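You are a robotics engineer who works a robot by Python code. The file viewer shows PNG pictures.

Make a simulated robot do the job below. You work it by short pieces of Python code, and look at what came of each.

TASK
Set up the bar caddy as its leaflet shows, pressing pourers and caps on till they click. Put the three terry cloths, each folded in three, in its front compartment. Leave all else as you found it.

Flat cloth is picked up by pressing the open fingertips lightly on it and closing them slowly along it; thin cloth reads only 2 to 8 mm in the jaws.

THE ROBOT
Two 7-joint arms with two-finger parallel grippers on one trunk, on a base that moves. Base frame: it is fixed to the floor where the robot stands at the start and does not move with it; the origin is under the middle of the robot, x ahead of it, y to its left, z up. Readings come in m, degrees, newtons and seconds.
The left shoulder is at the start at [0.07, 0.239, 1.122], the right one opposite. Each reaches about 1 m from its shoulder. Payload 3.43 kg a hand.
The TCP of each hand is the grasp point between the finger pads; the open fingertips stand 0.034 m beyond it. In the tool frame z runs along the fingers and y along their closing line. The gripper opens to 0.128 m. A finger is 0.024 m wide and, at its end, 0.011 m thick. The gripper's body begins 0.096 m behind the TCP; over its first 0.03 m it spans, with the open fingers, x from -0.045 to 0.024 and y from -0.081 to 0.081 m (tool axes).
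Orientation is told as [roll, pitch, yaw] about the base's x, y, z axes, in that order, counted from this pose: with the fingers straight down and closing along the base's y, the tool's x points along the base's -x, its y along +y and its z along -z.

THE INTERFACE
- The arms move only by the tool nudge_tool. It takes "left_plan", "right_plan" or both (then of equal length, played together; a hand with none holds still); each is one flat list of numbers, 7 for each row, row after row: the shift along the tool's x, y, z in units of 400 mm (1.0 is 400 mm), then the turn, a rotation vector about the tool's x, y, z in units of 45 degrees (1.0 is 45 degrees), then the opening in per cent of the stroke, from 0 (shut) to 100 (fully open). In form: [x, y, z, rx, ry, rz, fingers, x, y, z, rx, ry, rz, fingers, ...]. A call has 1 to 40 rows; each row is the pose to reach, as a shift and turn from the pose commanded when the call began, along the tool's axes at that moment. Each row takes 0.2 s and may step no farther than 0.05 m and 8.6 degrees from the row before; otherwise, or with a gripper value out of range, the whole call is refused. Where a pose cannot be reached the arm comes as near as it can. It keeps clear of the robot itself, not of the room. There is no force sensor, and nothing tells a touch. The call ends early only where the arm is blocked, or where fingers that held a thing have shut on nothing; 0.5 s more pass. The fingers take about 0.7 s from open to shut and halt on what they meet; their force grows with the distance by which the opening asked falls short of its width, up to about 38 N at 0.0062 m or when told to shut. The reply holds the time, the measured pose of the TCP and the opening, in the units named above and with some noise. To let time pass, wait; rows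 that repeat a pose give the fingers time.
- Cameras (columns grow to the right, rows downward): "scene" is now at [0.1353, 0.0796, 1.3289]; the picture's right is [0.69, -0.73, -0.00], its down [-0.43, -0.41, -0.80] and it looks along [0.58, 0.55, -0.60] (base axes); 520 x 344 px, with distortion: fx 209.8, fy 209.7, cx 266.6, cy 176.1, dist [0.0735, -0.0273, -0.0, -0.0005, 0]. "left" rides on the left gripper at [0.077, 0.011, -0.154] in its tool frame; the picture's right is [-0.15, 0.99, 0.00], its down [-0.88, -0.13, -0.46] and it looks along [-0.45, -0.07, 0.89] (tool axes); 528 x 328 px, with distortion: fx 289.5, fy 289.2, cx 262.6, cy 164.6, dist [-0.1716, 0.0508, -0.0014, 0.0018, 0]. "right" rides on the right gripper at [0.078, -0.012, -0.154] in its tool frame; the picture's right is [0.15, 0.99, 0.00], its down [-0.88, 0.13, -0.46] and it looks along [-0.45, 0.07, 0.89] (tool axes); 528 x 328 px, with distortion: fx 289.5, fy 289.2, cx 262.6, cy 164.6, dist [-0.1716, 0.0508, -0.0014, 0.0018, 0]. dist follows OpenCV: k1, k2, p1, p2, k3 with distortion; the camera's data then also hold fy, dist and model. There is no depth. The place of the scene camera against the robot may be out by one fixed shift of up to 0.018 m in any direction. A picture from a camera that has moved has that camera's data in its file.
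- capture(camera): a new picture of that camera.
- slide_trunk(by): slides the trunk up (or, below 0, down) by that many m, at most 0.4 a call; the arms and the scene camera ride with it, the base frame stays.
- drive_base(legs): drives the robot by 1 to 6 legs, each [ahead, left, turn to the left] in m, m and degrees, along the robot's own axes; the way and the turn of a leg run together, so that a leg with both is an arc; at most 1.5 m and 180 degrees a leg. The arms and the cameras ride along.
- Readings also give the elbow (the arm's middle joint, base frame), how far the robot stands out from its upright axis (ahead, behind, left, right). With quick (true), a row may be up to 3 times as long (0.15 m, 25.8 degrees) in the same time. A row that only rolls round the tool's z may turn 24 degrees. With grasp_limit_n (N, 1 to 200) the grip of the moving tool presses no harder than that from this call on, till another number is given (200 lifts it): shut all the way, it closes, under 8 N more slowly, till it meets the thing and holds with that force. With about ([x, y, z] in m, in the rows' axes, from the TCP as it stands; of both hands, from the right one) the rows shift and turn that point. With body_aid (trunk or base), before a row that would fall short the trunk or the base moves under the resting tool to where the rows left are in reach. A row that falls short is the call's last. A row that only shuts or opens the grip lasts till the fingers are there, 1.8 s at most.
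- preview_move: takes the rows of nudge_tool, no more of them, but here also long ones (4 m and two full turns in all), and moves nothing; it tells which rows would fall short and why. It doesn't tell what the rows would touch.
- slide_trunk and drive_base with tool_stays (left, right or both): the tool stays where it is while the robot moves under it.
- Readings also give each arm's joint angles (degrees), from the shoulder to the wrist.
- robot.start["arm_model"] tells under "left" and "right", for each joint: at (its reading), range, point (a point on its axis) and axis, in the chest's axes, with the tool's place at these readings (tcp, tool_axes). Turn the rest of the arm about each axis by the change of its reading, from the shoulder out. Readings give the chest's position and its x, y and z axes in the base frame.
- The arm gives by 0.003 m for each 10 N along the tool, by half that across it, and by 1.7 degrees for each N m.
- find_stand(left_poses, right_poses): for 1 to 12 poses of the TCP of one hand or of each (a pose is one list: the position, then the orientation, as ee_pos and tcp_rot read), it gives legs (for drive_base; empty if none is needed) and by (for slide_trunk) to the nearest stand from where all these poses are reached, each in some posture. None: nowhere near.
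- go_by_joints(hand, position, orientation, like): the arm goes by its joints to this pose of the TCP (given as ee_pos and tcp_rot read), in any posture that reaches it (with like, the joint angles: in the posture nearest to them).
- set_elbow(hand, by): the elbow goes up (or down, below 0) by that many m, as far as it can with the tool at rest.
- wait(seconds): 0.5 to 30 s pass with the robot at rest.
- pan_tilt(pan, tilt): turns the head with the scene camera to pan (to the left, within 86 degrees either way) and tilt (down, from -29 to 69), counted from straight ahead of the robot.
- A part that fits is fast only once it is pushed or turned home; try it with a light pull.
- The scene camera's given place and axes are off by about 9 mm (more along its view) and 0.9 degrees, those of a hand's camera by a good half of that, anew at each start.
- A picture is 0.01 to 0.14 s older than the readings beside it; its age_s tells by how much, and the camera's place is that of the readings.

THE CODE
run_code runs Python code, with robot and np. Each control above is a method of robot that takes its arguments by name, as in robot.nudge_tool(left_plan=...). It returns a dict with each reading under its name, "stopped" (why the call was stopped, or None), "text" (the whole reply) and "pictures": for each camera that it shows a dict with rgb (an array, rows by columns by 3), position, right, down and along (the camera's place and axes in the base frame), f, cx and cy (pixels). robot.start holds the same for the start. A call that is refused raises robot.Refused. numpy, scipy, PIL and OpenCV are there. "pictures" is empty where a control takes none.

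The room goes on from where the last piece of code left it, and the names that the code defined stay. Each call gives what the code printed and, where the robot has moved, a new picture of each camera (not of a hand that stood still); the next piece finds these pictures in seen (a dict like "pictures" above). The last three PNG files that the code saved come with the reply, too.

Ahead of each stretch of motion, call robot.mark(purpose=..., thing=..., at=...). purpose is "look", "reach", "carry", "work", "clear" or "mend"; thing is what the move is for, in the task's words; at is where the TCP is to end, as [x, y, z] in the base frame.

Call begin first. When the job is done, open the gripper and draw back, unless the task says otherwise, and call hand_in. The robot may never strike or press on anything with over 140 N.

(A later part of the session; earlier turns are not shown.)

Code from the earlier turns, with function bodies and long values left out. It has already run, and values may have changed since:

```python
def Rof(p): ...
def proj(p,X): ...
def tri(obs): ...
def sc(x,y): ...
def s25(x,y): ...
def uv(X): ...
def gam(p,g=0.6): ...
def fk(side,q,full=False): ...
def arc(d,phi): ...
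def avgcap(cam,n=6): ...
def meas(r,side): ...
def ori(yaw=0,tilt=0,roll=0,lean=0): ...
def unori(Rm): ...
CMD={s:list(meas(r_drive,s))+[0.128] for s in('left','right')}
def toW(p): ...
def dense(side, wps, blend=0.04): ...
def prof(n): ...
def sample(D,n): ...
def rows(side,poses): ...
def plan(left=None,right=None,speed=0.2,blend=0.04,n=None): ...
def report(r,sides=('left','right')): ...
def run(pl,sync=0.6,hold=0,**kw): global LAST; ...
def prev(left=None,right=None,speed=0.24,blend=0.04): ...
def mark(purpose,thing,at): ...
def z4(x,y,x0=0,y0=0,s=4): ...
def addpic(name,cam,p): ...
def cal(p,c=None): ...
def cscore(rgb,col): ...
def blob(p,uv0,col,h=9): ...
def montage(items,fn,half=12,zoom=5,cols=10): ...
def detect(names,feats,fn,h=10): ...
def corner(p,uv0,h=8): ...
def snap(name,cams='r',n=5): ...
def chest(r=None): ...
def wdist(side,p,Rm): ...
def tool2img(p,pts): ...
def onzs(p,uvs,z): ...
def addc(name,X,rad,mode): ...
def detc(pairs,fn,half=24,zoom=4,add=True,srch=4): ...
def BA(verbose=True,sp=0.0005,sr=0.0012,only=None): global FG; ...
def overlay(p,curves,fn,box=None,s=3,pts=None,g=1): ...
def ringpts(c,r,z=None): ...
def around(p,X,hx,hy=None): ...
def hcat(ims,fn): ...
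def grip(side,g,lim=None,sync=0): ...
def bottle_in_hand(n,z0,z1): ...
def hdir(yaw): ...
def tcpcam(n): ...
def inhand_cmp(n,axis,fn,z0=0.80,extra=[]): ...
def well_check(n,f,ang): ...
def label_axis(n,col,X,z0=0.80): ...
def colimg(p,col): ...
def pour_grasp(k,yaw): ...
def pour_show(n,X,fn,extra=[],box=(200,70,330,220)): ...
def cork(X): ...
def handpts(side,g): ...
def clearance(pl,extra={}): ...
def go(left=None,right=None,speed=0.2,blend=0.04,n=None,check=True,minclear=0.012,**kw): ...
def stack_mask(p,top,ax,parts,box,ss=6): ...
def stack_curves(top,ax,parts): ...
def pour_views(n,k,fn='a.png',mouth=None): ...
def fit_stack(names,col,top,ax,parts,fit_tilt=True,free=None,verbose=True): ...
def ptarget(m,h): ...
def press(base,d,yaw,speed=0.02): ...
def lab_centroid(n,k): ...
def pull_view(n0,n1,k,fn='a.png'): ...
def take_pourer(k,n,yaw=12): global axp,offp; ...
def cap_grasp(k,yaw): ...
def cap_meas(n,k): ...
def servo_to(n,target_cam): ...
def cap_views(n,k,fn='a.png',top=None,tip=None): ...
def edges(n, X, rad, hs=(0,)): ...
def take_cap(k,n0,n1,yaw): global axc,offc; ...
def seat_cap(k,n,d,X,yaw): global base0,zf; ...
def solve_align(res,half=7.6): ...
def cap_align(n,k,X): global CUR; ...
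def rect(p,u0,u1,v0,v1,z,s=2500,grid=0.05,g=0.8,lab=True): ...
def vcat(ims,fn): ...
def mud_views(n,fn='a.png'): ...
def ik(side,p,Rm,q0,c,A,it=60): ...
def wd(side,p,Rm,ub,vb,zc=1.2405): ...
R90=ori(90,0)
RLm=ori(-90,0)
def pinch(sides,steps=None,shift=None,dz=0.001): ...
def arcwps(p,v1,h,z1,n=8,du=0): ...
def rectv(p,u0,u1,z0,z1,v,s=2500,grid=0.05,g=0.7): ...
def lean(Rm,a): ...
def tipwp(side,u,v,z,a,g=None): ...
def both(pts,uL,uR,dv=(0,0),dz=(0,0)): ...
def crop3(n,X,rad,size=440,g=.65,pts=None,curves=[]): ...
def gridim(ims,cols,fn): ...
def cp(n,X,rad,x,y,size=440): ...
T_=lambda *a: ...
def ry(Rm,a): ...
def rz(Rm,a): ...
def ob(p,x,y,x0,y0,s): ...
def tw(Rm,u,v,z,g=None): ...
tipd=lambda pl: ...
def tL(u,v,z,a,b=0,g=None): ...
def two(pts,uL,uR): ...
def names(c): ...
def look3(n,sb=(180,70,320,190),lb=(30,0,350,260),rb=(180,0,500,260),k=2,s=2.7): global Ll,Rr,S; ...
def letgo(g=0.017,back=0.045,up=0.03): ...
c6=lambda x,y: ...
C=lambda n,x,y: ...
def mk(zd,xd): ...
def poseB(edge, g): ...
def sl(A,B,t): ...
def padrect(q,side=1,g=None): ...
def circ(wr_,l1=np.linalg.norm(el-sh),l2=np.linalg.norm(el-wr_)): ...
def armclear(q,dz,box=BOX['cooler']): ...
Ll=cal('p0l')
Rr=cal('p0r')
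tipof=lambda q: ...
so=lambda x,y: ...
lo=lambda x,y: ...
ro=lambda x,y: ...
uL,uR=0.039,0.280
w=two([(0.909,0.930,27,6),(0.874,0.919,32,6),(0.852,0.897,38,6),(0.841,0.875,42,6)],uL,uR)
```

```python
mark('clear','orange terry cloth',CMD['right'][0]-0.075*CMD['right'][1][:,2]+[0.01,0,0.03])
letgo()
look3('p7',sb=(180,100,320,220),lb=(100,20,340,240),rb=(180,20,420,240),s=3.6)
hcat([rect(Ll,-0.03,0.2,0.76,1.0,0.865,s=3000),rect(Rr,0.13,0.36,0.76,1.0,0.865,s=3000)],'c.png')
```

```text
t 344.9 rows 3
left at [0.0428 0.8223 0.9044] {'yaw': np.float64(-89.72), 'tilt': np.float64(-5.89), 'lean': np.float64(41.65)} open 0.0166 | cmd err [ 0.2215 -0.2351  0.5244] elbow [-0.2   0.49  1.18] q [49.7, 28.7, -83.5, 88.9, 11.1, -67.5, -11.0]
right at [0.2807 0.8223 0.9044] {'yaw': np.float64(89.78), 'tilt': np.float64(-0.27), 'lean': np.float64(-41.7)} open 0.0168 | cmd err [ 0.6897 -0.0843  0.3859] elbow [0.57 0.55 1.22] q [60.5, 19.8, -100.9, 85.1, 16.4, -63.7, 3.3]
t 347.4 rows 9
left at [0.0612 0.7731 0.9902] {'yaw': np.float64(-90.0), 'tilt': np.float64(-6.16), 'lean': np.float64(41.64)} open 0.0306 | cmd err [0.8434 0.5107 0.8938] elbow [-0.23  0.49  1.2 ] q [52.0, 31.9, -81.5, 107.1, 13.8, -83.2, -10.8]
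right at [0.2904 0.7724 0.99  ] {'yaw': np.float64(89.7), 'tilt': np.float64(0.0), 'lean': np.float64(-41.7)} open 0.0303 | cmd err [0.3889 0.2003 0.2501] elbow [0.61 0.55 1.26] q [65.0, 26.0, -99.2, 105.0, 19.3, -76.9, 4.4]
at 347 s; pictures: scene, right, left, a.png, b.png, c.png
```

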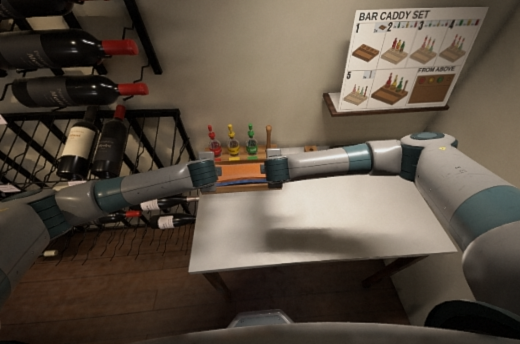

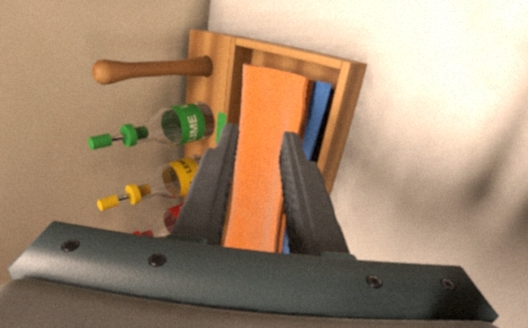

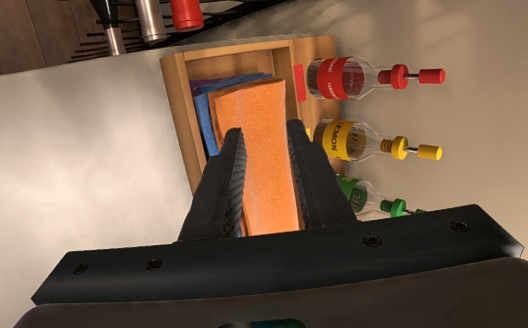

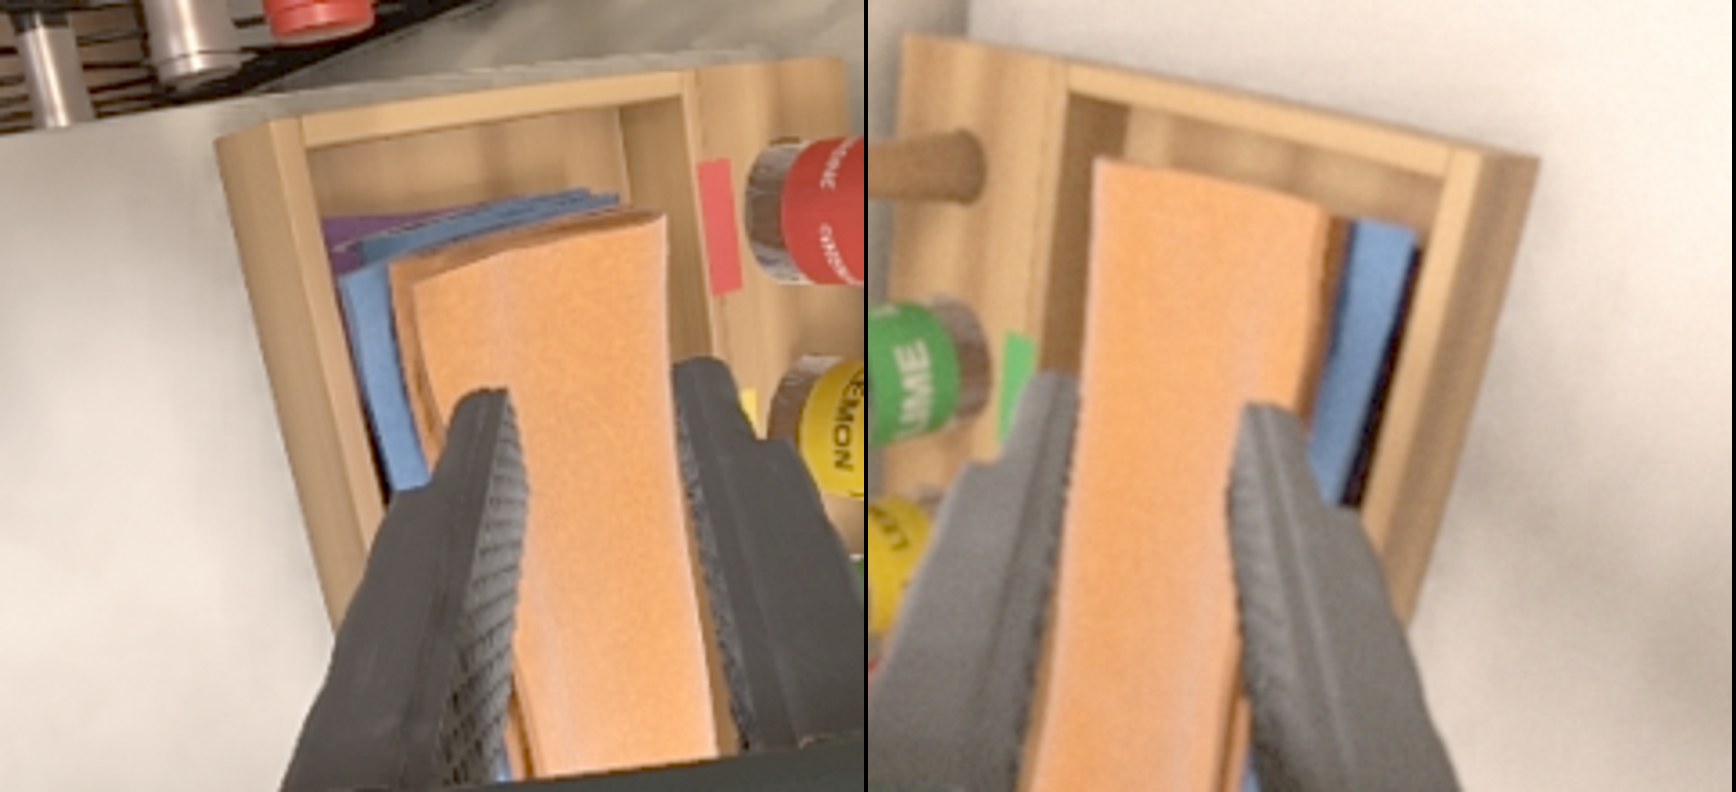

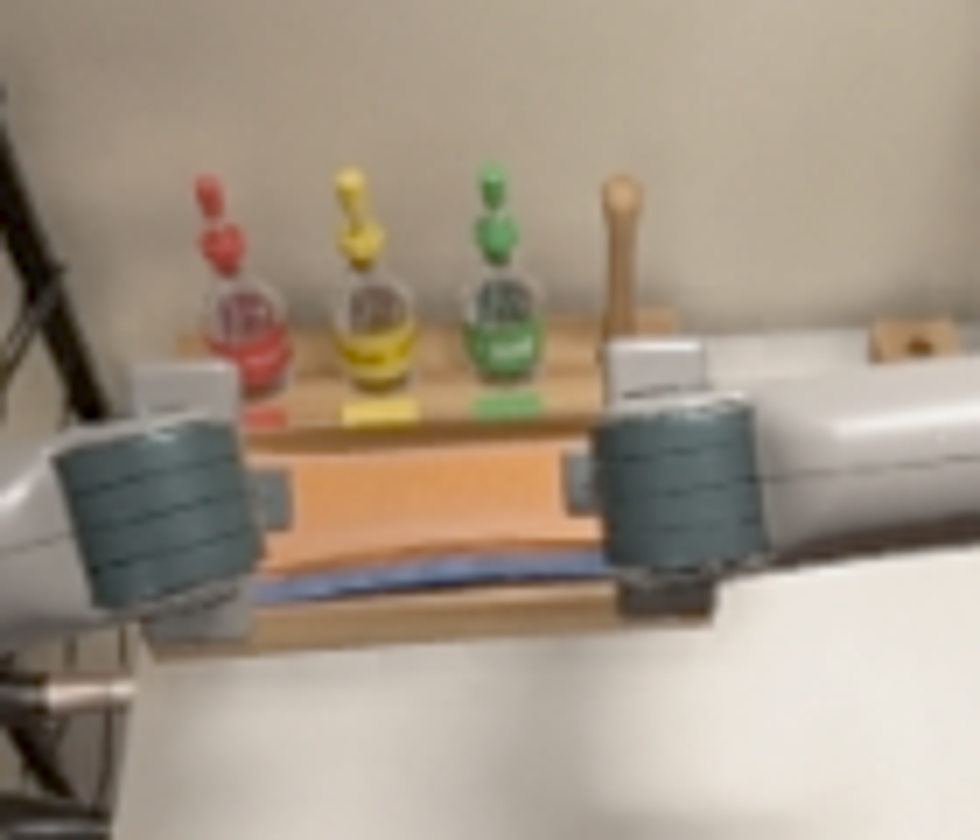

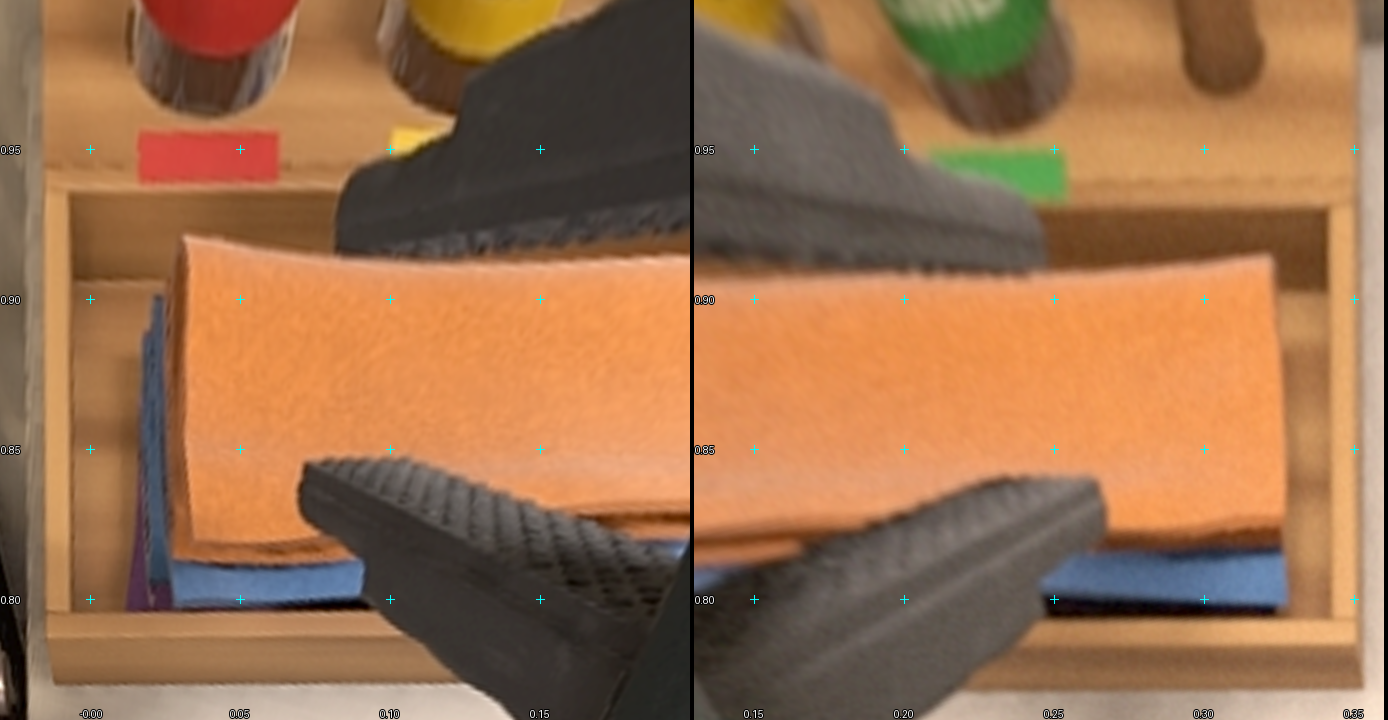

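```python
wl=[((0.06,0.62,1.04),lean(RLm,25),0.07)];wr=[((0.46,0.62,1.04),lean(R90,25),0.07)]
mark('clear','bar caddy',wr[0][0])
go(left=wl,right=wr,speed=0.18)
snap('q0','lsr',4);S=cal('q0s');Ll=cal('q0l');Rr=cal('q0r')
hcat([overlay(S,[],None,(185,110,335,205),7,g=.7),overlay(S,[],None,(325,0,495,120),5,g=.9)],'a.png')
hcat([overlay(Ll,[],None,None,1.7,g=.6),overlay(Rr,[],None,None,1.7,g=.6)],'b.png')
L7,R7,L6,R6=cal('p7l'),cal('p7r'),cal('p6l'),cal('p6r')
print('FL',tri([ob(L7,666,213,100,20,3.6),ob(L6,732,340,140,20,4)]));print('FR',tri([ob(R7,1097-868,158,180,20,3.6),ob(R6,1080-884,175,160,20,4)]))
rect(S,-0.04,0.37,0.77,1.0,0.86,s=3000).save('c.png')
```

```text
t 349.9 rows 10
left at [0.0612 0.6198 1.0402] {'yaw': np.float64(-89.85), 'tilt': np.float64(0.11), 'lean': np.float64(25.2)} open 0.0691 | cmd err [ 1.1555 -0.1561  0.2   ] elbow [-0.27  0.47  1.22] q [51.6, 38.9, -77.3, 131.9, 34.0, -97.3, -6.9]
right at [0.4604 0.6191 1.0402] {'yaw': np.float64(90.19), 'tilt': np.float64(-0.22), 'lean': np.float64(-25.3)} open 0.0703 | cmd err [ 0.4242 -0.9449  0.2   ] elbow [0.78 0.44 1.33] q [69.5, 54.6, -99.5, 134.0, 37.0, -78.1, -2.3]
FL (array([0.0301, 0.9128, 0.8738]), [0.0003, 0.0003])
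FR (array([0.3227, 0.9144, 0.8645]), [0.0002, 0.0002])
at 350 s; pictures: scene, right, left, a.png, b.png, c.png
```

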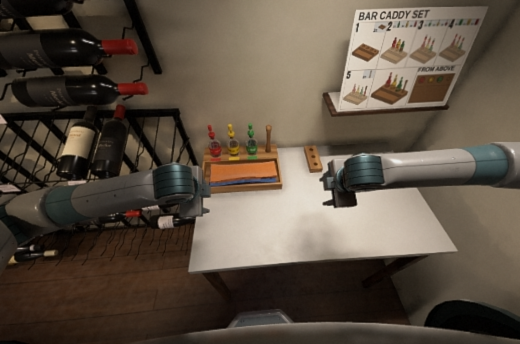

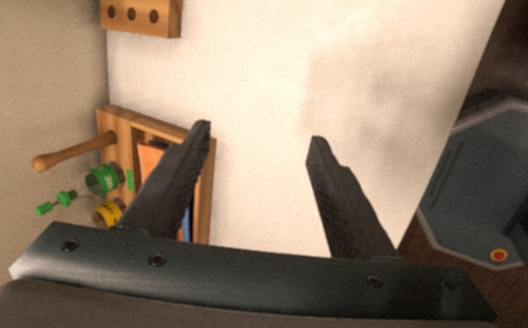

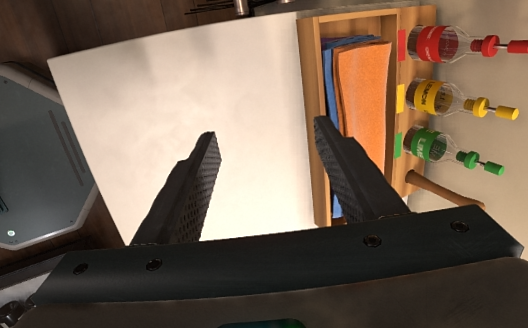

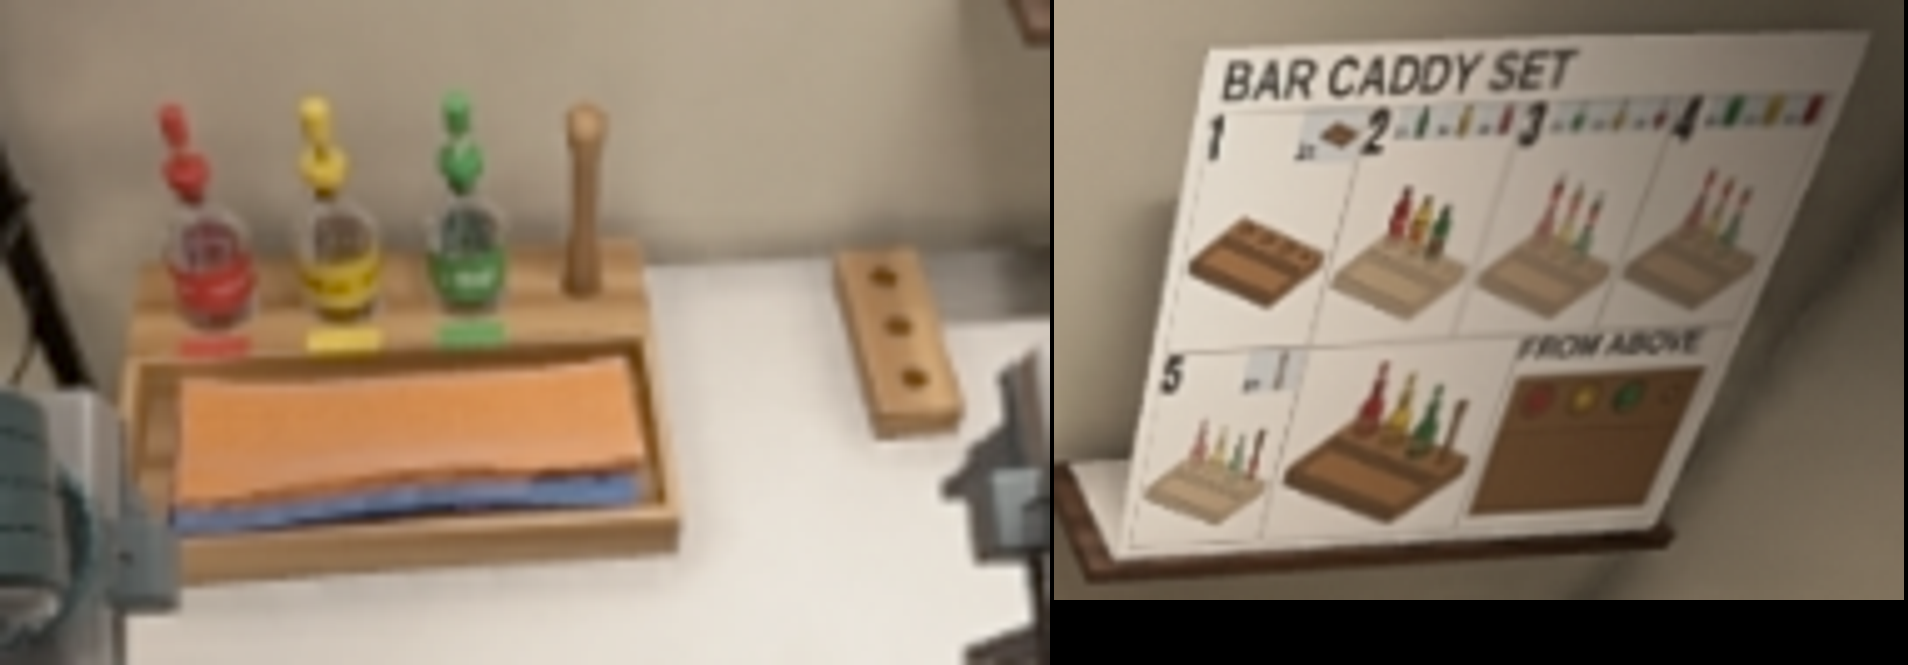

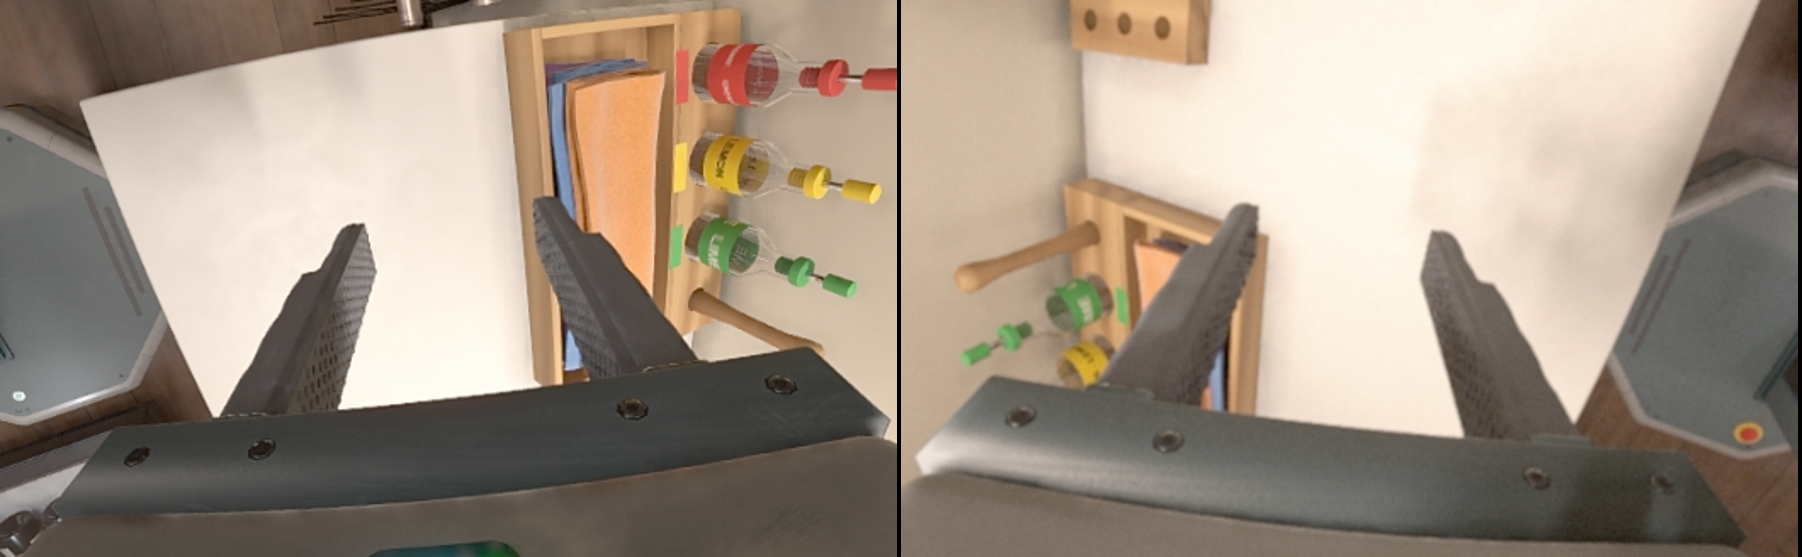

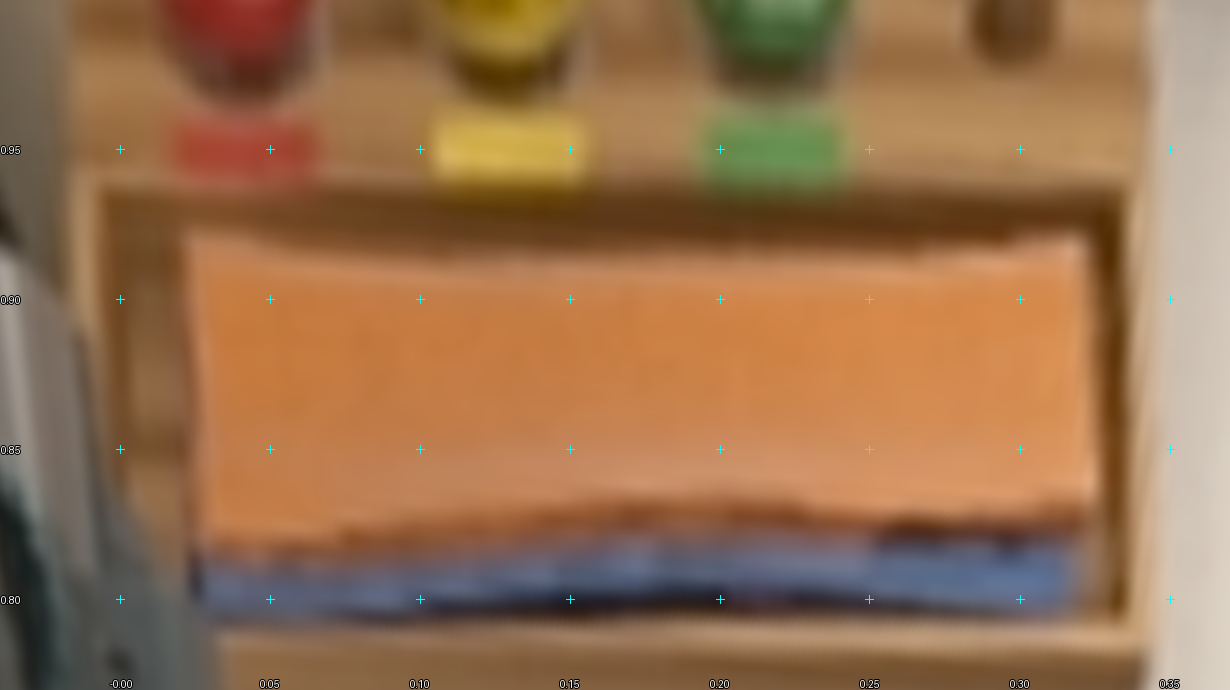

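```python
def rectu(p,v0,v1,z0,z1,u,s=1500):
    q=dict(p);M=np.array([[0,-1.,0],[0,0,1.],[-1.,0,0]])
    for k in('position','right','down','along'): q[k]=M@p[k]
    return rect(q,-v1,-v0,z0,z1,-u,s,0.05,0.4)
hcat([rectv(cal(n),0.55,0.85,0.5,0.95,0.19,s=1500,g=.4) for n in ('m6l','o2l','o4l')],'a.png')
hcat([overlay(cal('m9l'),[],None,(0,200,130,328),5,g=.45),overlay(cal('p2l'),[],None,(0,200,130,328),5,g=.45)],'b.png')
```

```text
Traceback (most recent call last):
  File "code155", line 5, in <module>
    hcat([rectv(cal(n),0.55,0.85,0.5,0.95,0.19,s=1500,g=.4) for n in ('m6l','o2l','o4l')],'a.png')
                ~~~^^^
  File "code13", line 12, in cal
    if isinstance(p,str): p=PIC[p]
                            ~~~^^^
KeyError: 'o2l'
at 350 s; pictures: none, as the robot has not moved
```

```python
hcat([rectv(cal(n),0.55,0.85,0.5,0.95,0.19,s=1500,g=.4) for n in ('m6l','o3l','o4l')],'a.png')
hcat([overlay(cal('m9l'),[],None,(0,200,130,328),5,g=.45),overlay(cal('p2l'),[],None,(0,200,130,328),5,g=.45)],'b.png')
```

```text
at 350 s; pictures: a.png, b.png
```

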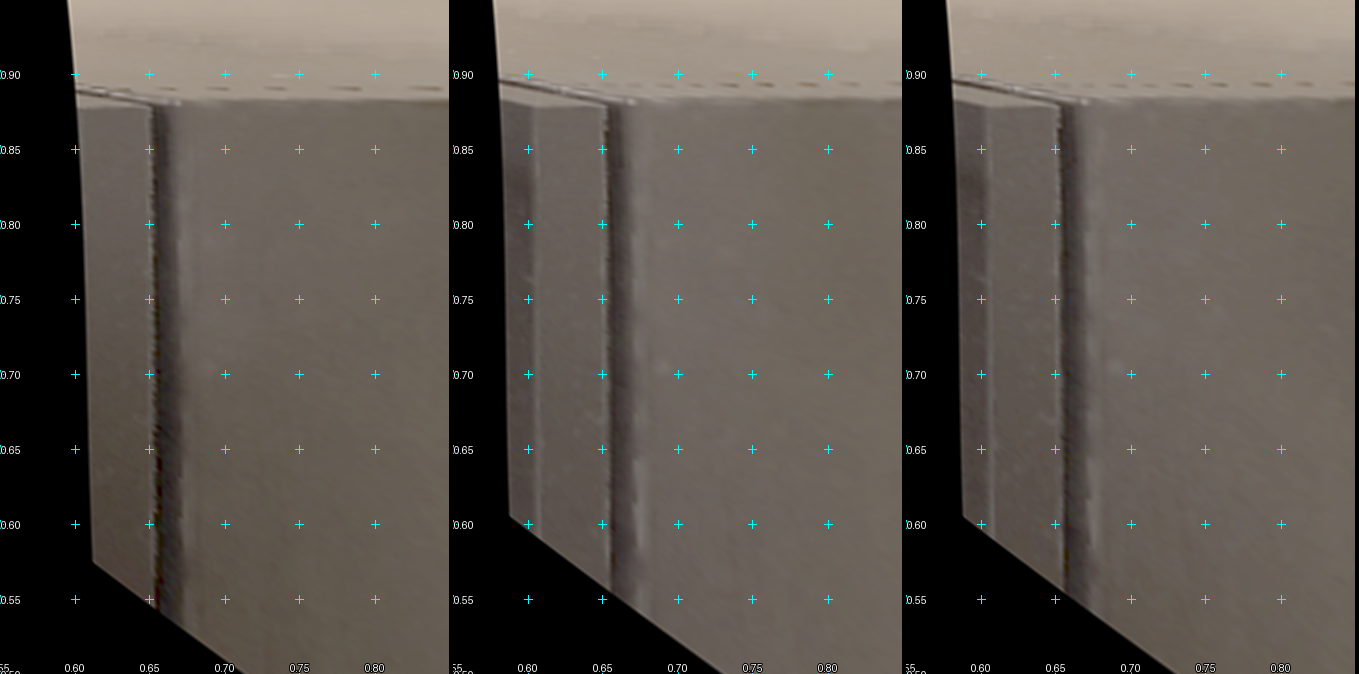

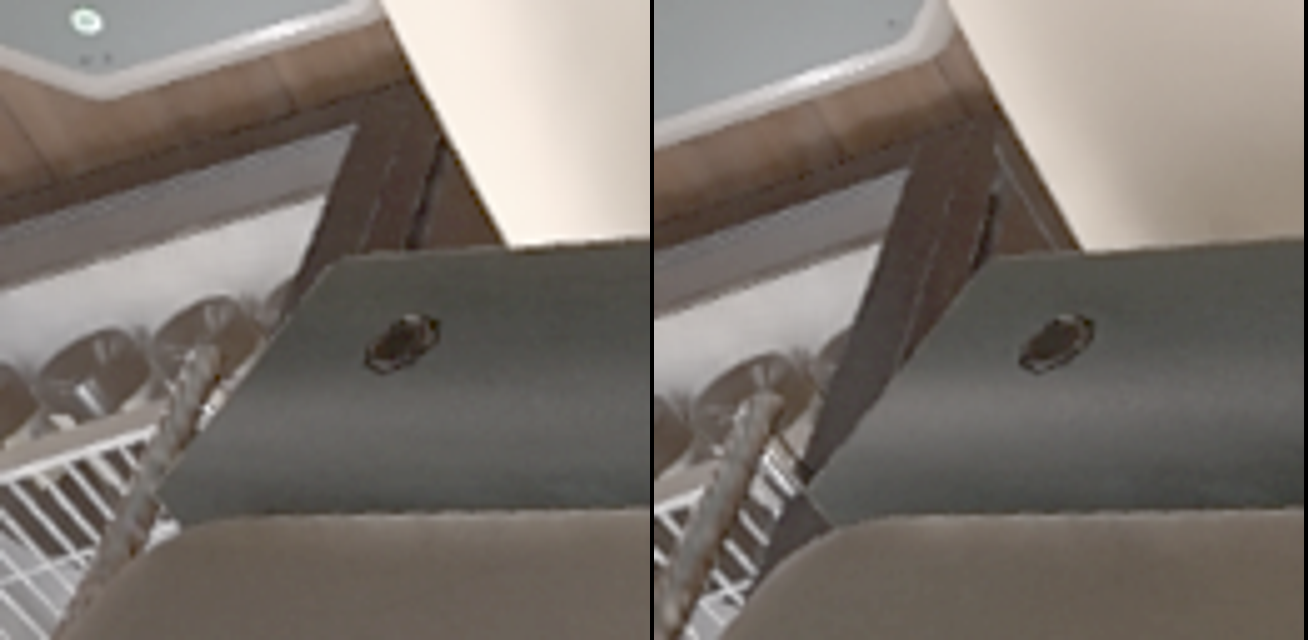

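Request:
hand_in()

```text
Handed in.
```

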